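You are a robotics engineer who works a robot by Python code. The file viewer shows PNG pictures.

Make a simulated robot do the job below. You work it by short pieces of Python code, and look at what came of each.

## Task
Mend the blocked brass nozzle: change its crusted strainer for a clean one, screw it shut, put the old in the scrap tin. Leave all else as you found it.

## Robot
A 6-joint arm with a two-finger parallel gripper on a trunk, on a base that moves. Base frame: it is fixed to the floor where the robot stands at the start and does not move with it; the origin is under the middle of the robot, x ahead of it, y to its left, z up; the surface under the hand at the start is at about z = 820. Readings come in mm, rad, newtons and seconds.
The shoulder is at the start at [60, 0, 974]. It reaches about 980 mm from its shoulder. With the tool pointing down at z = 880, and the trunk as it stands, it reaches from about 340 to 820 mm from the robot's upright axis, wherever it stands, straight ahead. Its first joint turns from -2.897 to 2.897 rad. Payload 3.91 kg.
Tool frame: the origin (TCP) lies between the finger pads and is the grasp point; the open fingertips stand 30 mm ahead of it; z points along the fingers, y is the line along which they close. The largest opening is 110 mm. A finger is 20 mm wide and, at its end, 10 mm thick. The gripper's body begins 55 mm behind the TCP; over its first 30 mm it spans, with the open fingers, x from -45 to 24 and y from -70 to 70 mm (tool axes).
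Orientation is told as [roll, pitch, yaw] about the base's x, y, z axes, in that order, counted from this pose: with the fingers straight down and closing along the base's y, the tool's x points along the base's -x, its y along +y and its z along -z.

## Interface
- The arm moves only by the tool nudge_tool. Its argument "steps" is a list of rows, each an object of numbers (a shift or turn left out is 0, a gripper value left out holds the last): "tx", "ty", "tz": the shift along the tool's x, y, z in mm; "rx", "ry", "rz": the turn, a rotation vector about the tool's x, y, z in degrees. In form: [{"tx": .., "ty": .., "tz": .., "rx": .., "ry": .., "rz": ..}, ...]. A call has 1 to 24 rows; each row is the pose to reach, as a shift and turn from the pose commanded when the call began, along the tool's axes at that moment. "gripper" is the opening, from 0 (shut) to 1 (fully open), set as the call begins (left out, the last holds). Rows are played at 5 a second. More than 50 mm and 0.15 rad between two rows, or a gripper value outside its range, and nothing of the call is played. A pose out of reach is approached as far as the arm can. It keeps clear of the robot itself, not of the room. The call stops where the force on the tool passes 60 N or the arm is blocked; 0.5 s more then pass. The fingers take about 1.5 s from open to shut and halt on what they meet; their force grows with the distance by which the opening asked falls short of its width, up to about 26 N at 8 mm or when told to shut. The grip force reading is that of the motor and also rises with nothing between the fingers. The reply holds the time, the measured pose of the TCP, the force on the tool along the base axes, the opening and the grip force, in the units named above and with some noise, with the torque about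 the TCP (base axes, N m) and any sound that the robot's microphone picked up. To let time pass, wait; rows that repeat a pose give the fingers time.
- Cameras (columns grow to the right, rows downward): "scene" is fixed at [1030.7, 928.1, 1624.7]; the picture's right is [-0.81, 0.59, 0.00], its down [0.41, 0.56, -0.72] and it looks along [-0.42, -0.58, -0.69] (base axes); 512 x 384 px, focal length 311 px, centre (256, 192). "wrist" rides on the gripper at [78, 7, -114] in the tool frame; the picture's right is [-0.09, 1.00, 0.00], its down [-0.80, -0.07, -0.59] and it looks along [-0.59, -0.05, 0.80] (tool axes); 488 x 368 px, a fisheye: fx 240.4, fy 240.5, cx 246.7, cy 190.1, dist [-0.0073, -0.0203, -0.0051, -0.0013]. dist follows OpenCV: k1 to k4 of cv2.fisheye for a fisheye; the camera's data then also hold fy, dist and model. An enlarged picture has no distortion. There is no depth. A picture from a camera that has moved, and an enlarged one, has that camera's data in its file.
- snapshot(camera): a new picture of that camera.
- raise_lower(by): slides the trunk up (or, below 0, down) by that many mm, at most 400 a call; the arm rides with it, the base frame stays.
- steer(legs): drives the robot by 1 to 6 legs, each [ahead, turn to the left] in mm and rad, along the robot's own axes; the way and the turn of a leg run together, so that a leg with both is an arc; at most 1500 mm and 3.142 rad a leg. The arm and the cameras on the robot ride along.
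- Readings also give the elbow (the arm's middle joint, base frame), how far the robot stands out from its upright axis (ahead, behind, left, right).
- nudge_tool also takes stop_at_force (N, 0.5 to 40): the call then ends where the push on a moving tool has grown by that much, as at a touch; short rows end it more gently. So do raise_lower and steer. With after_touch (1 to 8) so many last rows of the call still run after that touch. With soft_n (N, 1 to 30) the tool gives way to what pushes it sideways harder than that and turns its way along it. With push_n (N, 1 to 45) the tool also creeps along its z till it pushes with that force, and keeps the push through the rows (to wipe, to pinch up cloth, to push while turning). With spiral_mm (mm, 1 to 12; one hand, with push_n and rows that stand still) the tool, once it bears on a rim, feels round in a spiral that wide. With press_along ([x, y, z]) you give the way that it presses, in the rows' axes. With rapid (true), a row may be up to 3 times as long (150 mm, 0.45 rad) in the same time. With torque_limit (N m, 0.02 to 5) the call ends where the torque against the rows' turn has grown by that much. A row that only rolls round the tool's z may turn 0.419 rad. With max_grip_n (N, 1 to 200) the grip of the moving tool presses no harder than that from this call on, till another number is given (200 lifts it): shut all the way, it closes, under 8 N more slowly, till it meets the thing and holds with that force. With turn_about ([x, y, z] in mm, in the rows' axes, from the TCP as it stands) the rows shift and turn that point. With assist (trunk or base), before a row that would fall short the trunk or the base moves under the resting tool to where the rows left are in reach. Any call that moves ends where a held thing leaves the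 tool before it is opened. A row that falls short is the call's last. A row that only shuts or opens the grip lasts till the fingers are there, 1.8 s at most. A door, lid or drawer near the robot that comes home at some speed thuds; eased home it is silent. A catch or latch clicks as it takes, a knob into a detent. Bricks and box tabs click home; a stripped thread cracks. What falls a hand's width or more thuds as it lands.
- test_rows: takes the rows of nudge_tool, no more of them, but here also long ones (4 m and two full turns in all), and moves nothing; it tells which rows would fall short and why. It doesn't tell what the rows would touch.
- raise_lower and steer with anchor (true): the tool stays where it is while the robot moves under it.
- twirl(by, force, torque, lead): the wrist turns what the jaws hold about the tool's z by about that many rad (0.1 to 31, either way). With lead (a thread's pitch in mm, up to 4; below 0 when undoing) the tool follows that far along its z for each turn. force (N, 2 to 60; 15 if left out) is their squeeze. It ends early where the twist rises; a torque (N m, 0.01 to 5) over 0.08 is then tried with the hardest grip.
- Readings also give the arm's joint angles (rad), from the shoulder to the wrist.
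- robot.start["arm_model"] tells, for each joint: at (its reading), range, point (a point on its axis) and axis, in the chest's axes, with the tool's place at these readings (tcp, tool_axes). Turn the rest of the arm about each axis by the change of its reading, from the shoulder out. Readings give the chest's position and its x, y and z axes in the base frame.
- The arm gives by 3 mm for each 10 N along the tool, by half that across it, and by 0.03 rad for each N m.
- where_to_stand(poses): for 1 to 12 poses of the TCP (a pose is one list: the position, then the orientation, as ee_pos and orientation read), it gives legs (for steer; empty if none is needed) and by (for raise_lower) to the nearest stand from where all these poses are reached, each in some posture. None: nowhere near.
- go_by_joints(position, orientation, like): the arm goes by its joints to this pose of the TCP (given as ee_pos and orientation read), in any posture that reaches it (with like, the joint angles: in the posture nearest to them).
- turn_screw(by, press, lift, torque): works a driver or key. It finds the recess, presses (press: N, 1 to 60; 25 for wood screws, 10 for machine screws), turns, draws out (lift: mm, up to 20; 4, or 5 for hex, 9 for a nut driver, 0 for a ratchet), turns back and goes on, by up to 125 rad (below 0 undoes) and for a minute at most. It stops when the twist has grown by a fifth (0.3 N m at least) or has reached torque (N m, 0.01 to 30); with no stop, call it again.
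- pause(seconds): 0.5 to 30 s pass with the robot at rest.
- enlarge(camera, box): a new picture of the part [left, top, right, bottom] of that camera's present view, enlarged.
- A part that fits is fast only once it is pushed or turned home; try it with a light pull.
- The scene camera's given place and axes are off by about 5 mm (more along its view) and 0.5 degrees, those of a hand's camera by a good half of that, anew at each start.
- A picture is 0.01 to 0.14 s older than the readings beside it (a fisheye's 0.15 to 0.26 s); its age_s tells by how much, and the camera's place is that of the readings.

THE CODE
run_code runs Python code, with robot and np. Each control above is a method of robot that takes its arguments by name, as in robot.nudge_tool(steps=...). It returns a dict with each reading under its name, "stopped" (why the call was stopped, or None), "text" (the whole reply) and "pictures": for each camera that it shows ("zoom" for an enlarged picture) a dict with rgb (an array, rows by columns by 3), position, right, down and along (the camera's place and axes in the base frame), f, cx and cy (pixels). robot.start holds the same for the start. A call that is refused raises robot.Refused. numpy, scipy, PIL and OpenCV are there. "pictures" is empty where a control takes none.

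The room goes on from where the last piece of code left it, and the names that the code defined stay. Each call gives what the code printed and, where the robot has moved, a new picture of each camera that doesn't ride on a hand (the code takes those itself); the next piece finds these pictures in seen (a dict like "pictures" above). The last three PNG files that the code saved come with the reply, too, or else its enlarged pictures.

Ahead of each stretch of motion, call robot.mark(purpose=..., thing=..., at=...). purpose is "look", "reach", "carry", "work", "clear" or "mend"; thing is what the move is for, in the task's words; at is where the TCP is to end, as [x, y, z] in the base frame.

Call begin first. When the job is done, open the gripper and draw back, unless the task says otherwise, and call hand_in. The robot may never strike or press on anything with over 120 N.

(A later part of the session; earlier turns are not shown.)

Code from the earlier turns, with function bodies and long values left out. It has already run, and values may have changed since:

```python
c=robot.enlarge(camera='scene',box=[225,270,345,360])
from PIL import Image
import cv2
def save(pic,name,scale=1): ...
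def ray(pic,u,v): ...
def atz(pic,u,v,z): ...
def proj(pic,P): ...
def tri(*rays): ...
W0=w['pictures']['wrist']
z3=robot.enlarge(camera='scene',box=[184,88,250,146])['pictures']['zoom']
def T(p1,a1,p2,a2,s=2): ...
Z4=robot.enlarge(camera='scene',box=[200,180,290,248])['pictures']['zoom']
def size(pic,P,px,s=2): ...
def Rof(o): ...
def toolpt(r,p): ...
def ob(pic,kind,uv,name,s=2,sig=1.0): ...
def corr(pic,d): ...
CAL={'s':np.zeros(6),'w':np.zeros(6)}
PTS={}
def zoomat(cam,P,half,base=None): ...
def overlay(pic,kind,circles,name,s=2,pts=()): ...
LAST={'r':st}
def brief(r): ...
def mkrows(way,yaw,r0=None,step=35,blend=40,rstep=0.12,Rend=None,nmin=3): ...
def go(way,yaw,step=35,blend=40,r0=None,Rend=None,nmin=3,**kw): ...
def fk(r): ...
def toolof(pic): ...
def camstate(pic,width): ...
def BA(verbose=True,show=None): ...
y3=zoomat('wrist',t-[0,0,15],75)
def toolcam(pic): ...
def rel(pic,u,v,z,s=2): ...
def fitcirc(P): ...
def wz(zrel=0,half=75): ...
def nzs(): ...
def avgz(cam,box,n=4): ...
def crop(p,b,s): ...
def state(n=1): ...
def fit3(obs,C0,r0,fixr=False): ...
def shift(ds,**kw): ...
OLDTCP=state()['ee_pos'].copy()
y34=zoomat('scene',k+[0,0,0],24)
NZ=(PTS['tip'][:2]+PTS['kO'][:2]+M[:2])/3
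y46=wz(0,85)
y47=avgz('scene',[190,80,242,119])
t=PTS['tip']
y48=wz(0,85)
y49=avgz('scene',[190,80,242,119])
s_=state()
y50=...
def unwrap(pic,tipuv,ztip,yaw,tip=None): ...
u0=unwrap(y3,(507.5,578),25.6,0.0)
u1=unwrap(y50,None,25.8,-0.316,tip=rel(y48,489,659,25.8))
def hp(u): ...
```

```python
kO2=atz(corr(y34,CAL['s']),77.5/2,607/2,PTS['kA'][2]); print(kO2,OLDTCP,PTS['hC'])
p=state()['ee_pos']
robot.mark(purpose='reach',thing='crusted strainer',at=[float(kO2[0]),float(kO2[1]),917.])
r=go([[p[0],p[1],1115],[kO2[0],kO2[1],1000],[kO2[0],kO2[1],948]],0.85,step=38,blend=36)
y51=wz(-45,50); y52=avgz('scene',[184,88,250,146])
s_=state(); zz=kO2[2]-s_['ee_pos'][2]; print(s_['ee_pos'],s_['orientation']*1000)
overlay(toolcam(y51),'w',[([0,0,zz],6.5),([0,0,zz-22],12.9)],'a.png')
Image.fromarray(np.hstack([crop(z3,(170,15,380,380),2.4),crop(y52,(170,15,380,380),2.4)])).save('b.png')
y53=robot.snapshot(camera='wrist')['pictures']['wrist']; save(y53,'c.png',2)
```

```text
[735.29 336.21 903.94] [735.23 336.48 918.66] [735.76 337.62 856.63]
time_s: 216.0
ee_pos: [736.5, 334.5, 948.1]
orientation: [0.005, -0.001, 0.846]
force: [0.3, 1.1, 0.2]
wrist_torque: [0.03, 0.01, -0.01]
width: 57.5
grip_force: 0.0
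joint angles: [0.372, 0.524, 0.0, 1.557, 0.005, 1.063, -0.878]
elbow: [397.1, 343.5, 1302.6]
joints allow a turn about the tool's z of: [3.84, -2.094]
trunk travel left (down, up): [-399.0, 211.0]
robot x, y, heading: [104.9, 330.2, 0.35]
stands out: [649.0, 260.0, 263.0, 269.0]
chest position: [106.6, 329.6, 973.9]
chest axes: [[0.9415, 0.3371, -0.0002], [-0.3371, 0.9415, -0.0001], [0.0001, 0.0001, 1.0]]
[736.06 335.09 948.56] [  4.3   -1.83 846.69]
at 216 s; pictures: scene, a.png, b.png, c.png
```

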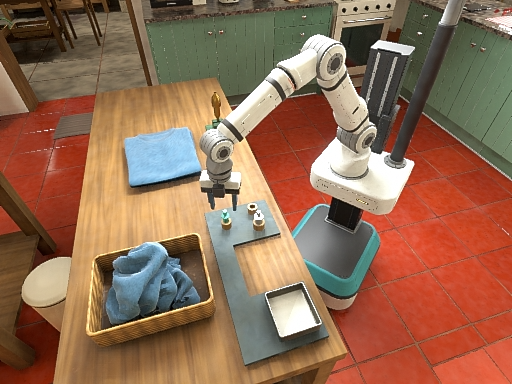

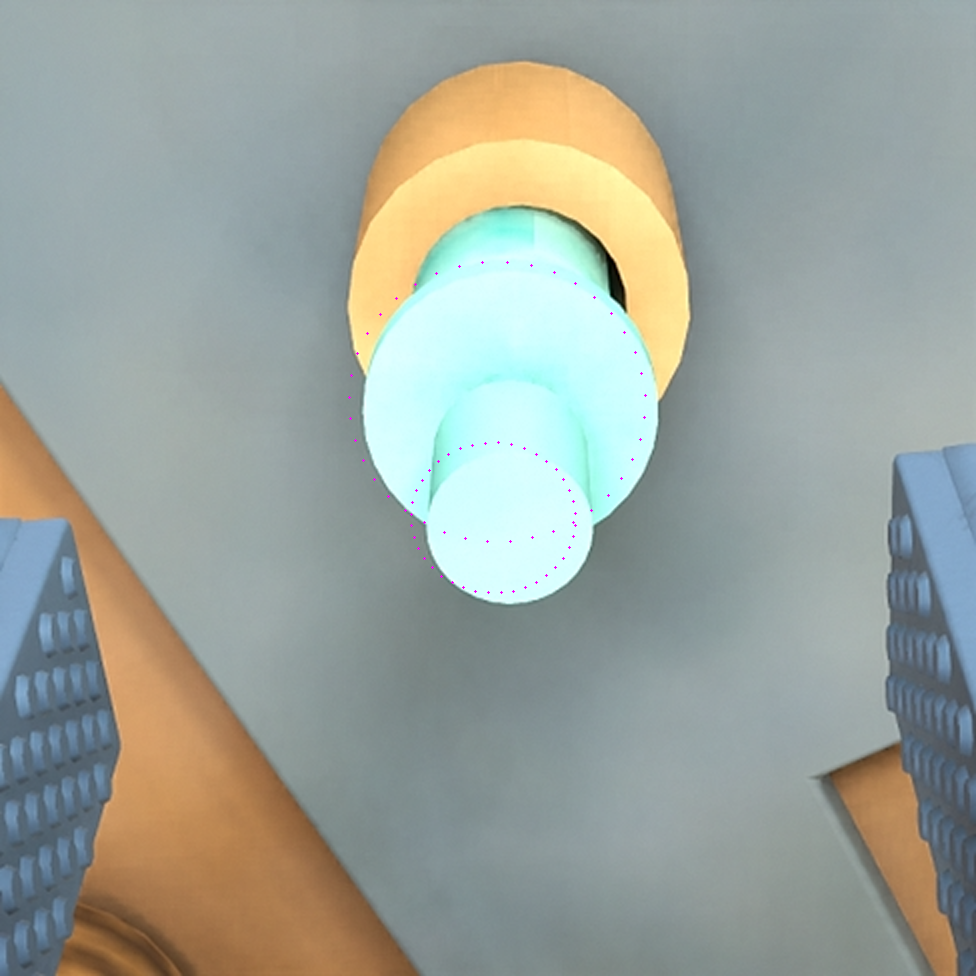

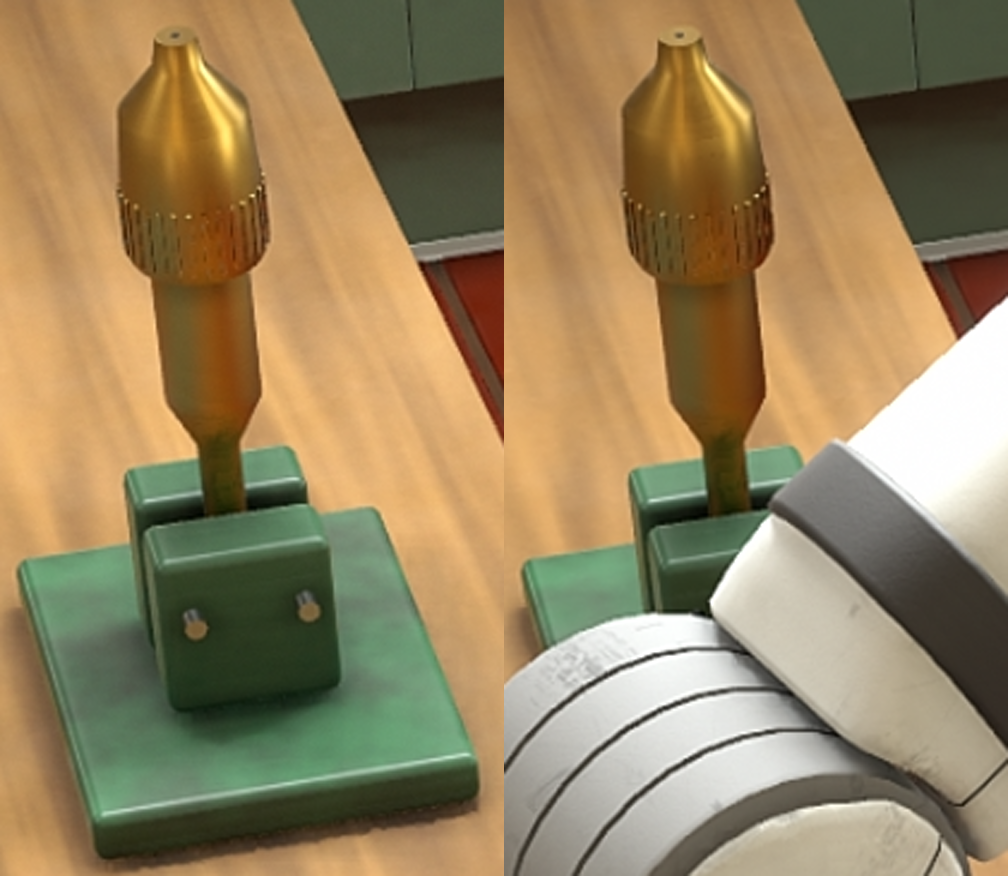

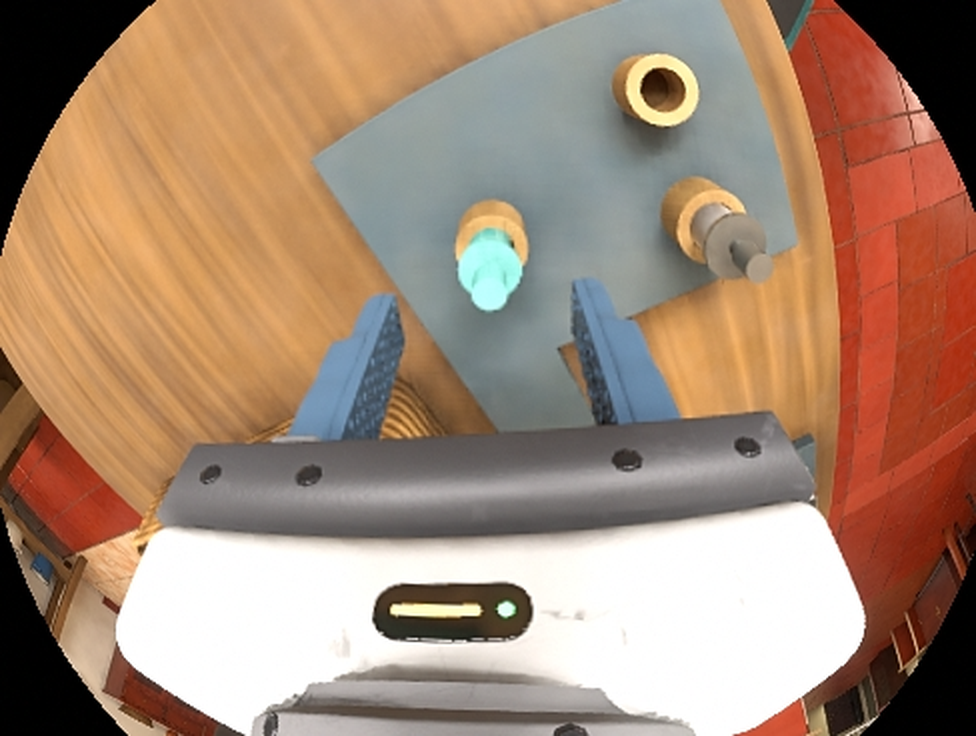

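```python
cz=corr(c['pictures']['zoom'],CAL['s'])
q=[atz(cz,u,v,860) for u,v in [(171,98),(332,52),(413,228),(238,287)]]; TIN=np.mean(q,0); print(q,TIN,atz(cz,238,308,829),PTS['m1'])
r=brief(robot.nudge_tool(steps=[dict(tx=-0.4*min(1,2*u),ty=0.9*min(1,2*u),tz=31.5*u) for u in (0.2,0.55,0.87,1)],gripper=0.28))
r=robot.nudge_tool(steps=[{}],gripper=0); LAST['r']=r; print(r['width'],r['grip_force'],r['force'],r['stopped'])
assert 10<r['width']<14
p=state()['ee_pos']
azt=0.52; dr=np.array([np.cos(azt),np.sin(azt),0]); tilt=np.radians(40)
Rt=Rof([0,-tilt,azt]); print('tool z',Rt[:,2])
foot=np.r_[TIN[:2],831+6.1]+28*dr; END=foot-80.3*Rt[:,2]; print(END)
robot.mark(purpose='carry',thing='crusted strainer, into the scrap tin',at=[float(x) for x in END])
rows=mkrows([[p[0],p[1],1010],END+[0,0,75],END+[0,0,14]],azt,step=30,blend=36,Rend=Rt)
n=len(rows); fin=np.array([rows[-1][k_] for k_ in ('rx','ry','rz')])
i0=next(i for i,w_ in enumerate(rows) if w_['tz']<-45)
for i,w_ in enumerate(rows):
    u=np.clip((i-i0)/(n-3-i0),0,1); u=u*u*(3-2*u); w_['rx'],w_['ry'],w_['rz']=map(float,fin*u)
tr=robot.test_rows(steps=rows)['text']; print(n,i0,tr)
if tr.startswith('every row'):
    r=brief(robot.nudge_tool(steps=rows))
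y54=robot.enlarge(camera='scene',box=[235,255,355,345])['pictures']['zoom']; save(y54,'a.png',2)
y55=robot.snapshot(camera='wrist')['pictures']['wrist']; save(y55,'b.png',2)
```

```text
[array([786.25, 613.63, 860.  ]), array([684.39, 649.11, 860.  ]), array([722.32, 760.4 , 860.  ]), array([824.68, 726.52, 860.  ])] [754.41 687.42 860.  ] [823.51 727.34 829.  ] [559.29 311.53 828.91]
time_s: 217.1
ee_pos: [735.3, 335.6, 917.3]
orientation: [0.005, -0.001, 0.846]
force: [0.0, 0.2, -0.3]
wrist_torque: [0.02, -0.04, 0.02]
width: 30.4
grip_force: 0.0
joint angles: [0.37, 0.555, 0.0, 1.595, 0.005, 0.993, -0.876]
elbow: [409.3, 345.5, 1294.5]
joints allow a turn about the tool's z of: [3.84, -2.094]
trunk travel left (down, up): [-399.0, 211.0]
robot x, y, heading: [104.9, 330.1, 0.35]
stands out: [649.0, 260.0, 263.0, 267.0]
chest position: [106.6, 329.5, 973.9]
chest axes: [[0.9415, 0.3371, -0.0002], [-0.3371, 0.9415, 0.0], [0.0002, 0.0, 1.0]]
11.8 26.0 [0.9, 0.0, 1.1] None
tool z [ 0.56  0.32 -0.77]
[733.92 675.68 898.61]
21 3 every row is in reach
time_s: 222.6
ee_pos: [732.6, 676.8, 909.4]
orientation: [-0.004, -0.692, 0.526]
force: [-0.3, 0.3, -0.6]
wrist_torque: [-0.05, 0.02, -0.01]
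width: 11.8
grip_force: 26.0
joint angles: [-0.175, 0.532, 0.0, 1.813, 0.021, 0.105, -0.028]
elbow: [367.8, 466.2, 1298.2]
joints allow a turn about the tool's z of: [3.142, -3.142]
trunk travel left (down, up): [-399.0, 211.0]
robot x, y, heading: [104.9, 330.1, 0.35]
stands out: [736.0, 260.0, 263.0, 263.0]
chest position: [106.6, 329.5, 973.9]
chest axes: [[0.9415, 0.3371, -0.0002], [-0.3371, 0.9415, 0.0], [0.0001, 0.0001, 1.0]]
at 223 s; pictures: scene, a.png, b.png
```

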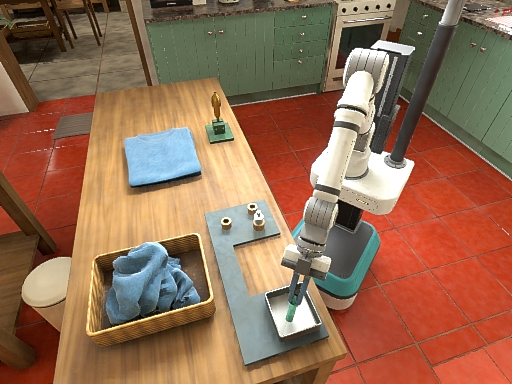

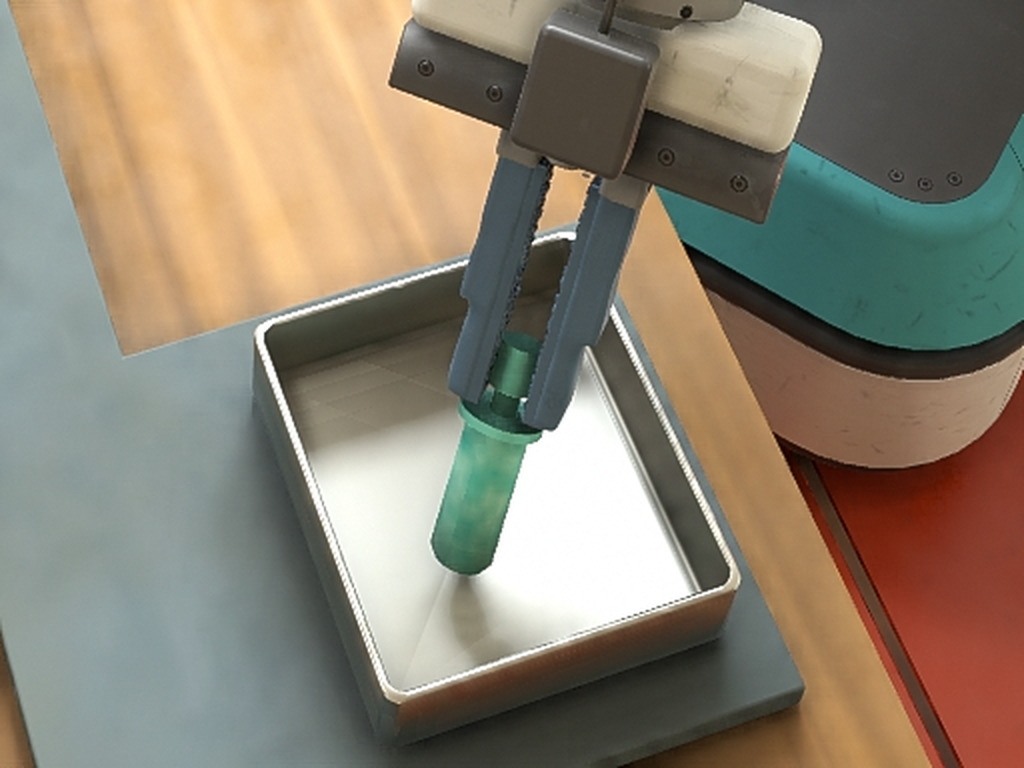

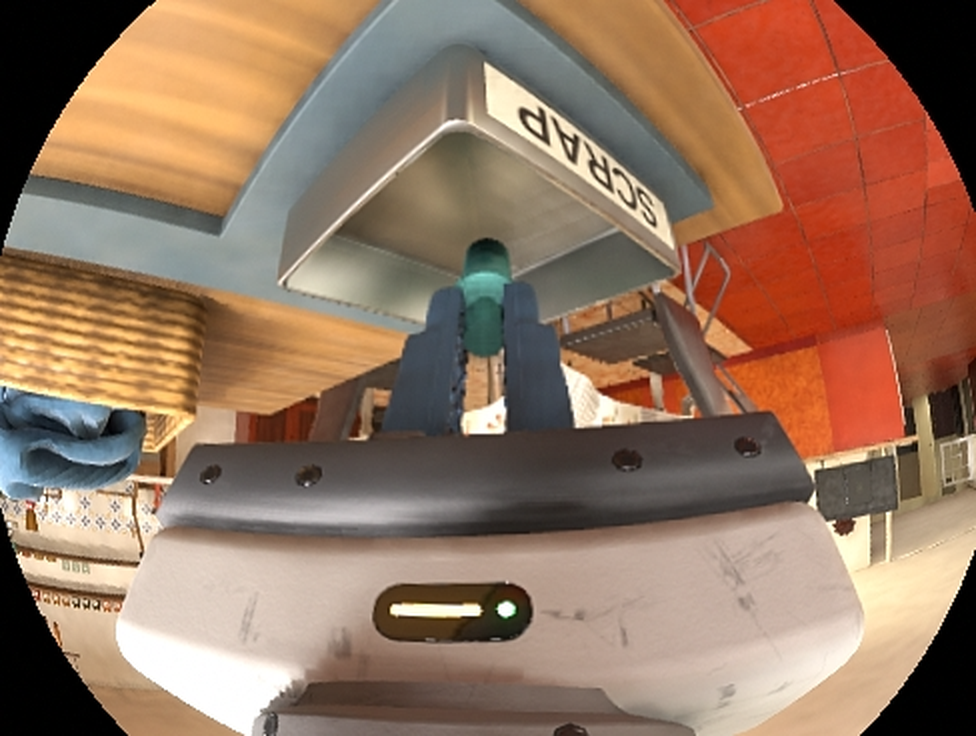

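```python
Ra=Rof(state()['orientation'])
r=brief(robot.nudge_tool(steps=[dict(zip(('tx','ty','tz'),map(float,Ra.T@np.array([0,0,-z])))) for z in (3,6,8,9.5,11,12.5,14)],stop_at_force=2.5))
robot.mark(purpose='clear',thing='crusted strainer',at=[660.,635.,1040.])
r=robot.nudge_tool(steps=[{}],gripper=0.36); LAST['r']=r; print(r['text'])
p=state()['ee_pos']
r=go([p+[-12,-7,50],[660,635,1040]],azt,step=30,blend=25,Rend=Ra)
y56=robot.enlarge(camera='scene',box=[225,270,345,360])['pictures']['zoom']; save(y56,'a.png',2)
y57=avgz('scene',[184,88,250,146]); Image.fromarray(np.hstack([crop(z3,(170,15,380,380),2.4),crop(y57,(170,15,380,380),2.4)])).save('b.png')
y58=robot.enlarge(camera='scene',box=[200,180,290,248])['pictures']['zoom']; Image.fromarray(np.hstack([Z4['rgb'],y58['rgb']]).astype(np.uint8)).save('c.png')
```

```text
time_s: 224.1
ee_pos: [734.2, 675.6, 902.3]
orientation: [-0.004, -0.693, 0.527]
force: [0.4, -0.5, 0.4]
wrist_torque: [-0.04, -0.04, -0.01]
width: 11.8
grip_force: 26.2
joint angles: [-0.173, 0.543, 0.0, 1.815, 0.03, 0.091, -0.037]
elbow: [371.4, 469.4, 1297.8]
joints allow a turn about the tool's z of: [3.142, -3.142]
trunk travel left (down, up): [-399.0, 211.0]
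robot x, y, heading: [104.9, 330.2, 0.35]
stands out: [737.0, 260.0, 263.0, 263.0]
chest position: [106.5, 329.5, 973.9]
chest axes: [[0.9415, 0.3371, -0.0001], [-0.3371, 0.9415, 0.0], [0.0001, 0.0, 1.0]]
stopped in row 5: the force on the tool changed by as much as was asked; the commanded pose now lies on the row's line, as far along as the tool got
time_s: 225.1
ee_pos: [732.6, 675.2, 902.7]
orientation: [-0.005, -0.69, 0.527]
force: [-0.3, -0.4, -0.4]
mean force: [0.2, -0.07, 0.41]
wrist_torque: [-0.01, -0.02, 0.0]
width: 39.7
grip_force: 0.1
joint angles: [-0.175, 0.541, 0.0, 1.82, 0.028, 0.089, -0.033]
elbow: [370.5, 466.7, 1298.4]
joints allow a turn about the tool's z of: [3.142, -3.142]
trunk travel left (down, up): [-399.0, 211.0]
robot x, y, heading: [104.9, 330.1, 0.35]
stands out: [738.0, 260.0, 263.0, 263.0]
chest position: [106.6, 329.5, 973.9]
chest axes: [[0.9415, 0.3371, -0.0002], [-0.3371, 0.9415, 0.0], [0.0002, 0.0001, 1.0]]
time_s: 227.2
ee_pos: [659.0, 636.3, 1039.2]
orientation: [-0.004, -0.692, 0.528]
force: [-0.2, 0.4, -0.3]
wrist_torque: [-0.03, -0.06, -0.02]
width: 39.7
grip_force: 0.0
joint angles: [-0.178, 0.18, 0.0, 1.946, 0.002, 0.325, -0.005]
elbow: [258.5, 403.3, 1358.3]
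joints allow a turn about the tool's z of: [2.967, -2.967]
trunk travel left (down, up): [-399.0, 211.0]
robot x, y, heading: [104.9, 330.2, 0.35]
stands out: [656.0, 260.0, 263.0, 263.0]
chest position: [106.4, 329.4, 973.9]
chest axes: [[0.9415, 0.3371, 0.0001], [-0.3371, 0.9415, 0.0], [-0.0001, 0.0, 1.0]]
at 227 s; pictures: scene, a.png, b.png, c.png
```

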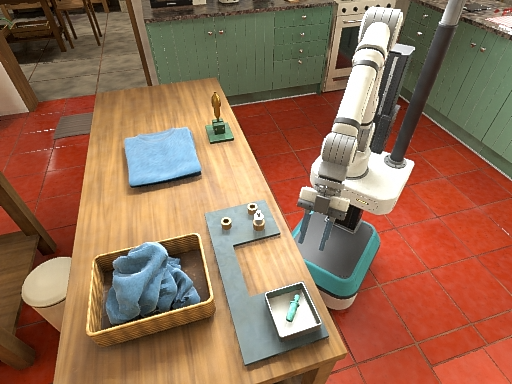

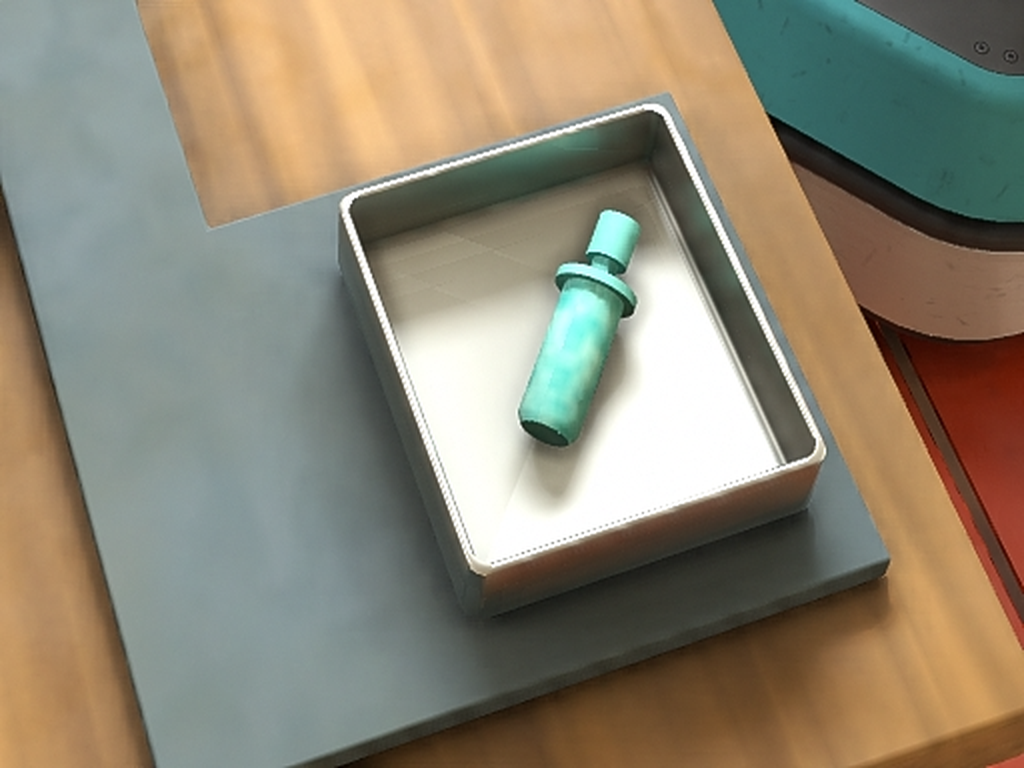

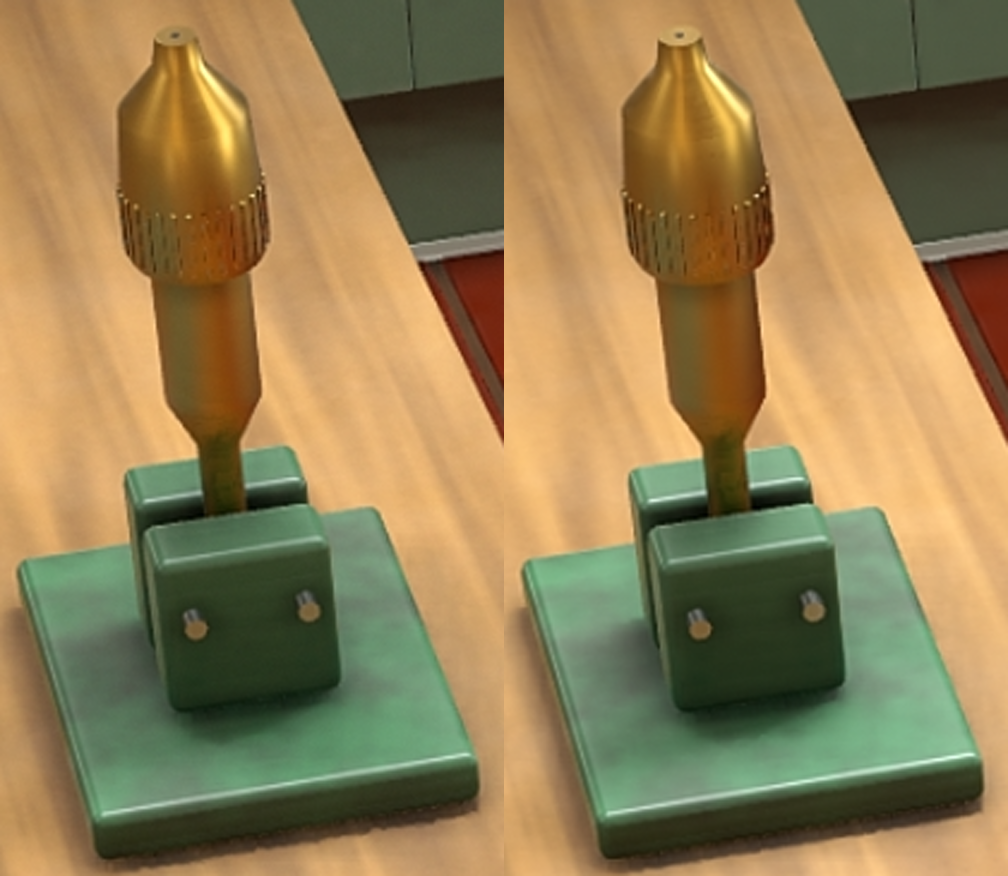

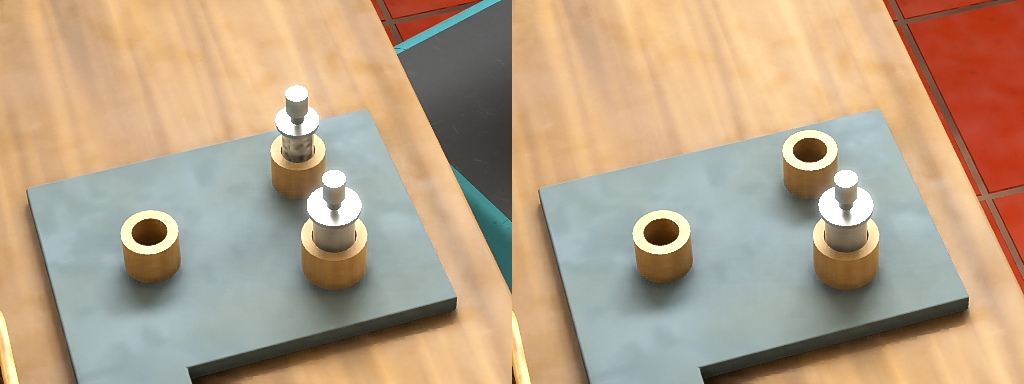

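Request:
hand_in()

```text
Handed in.
```

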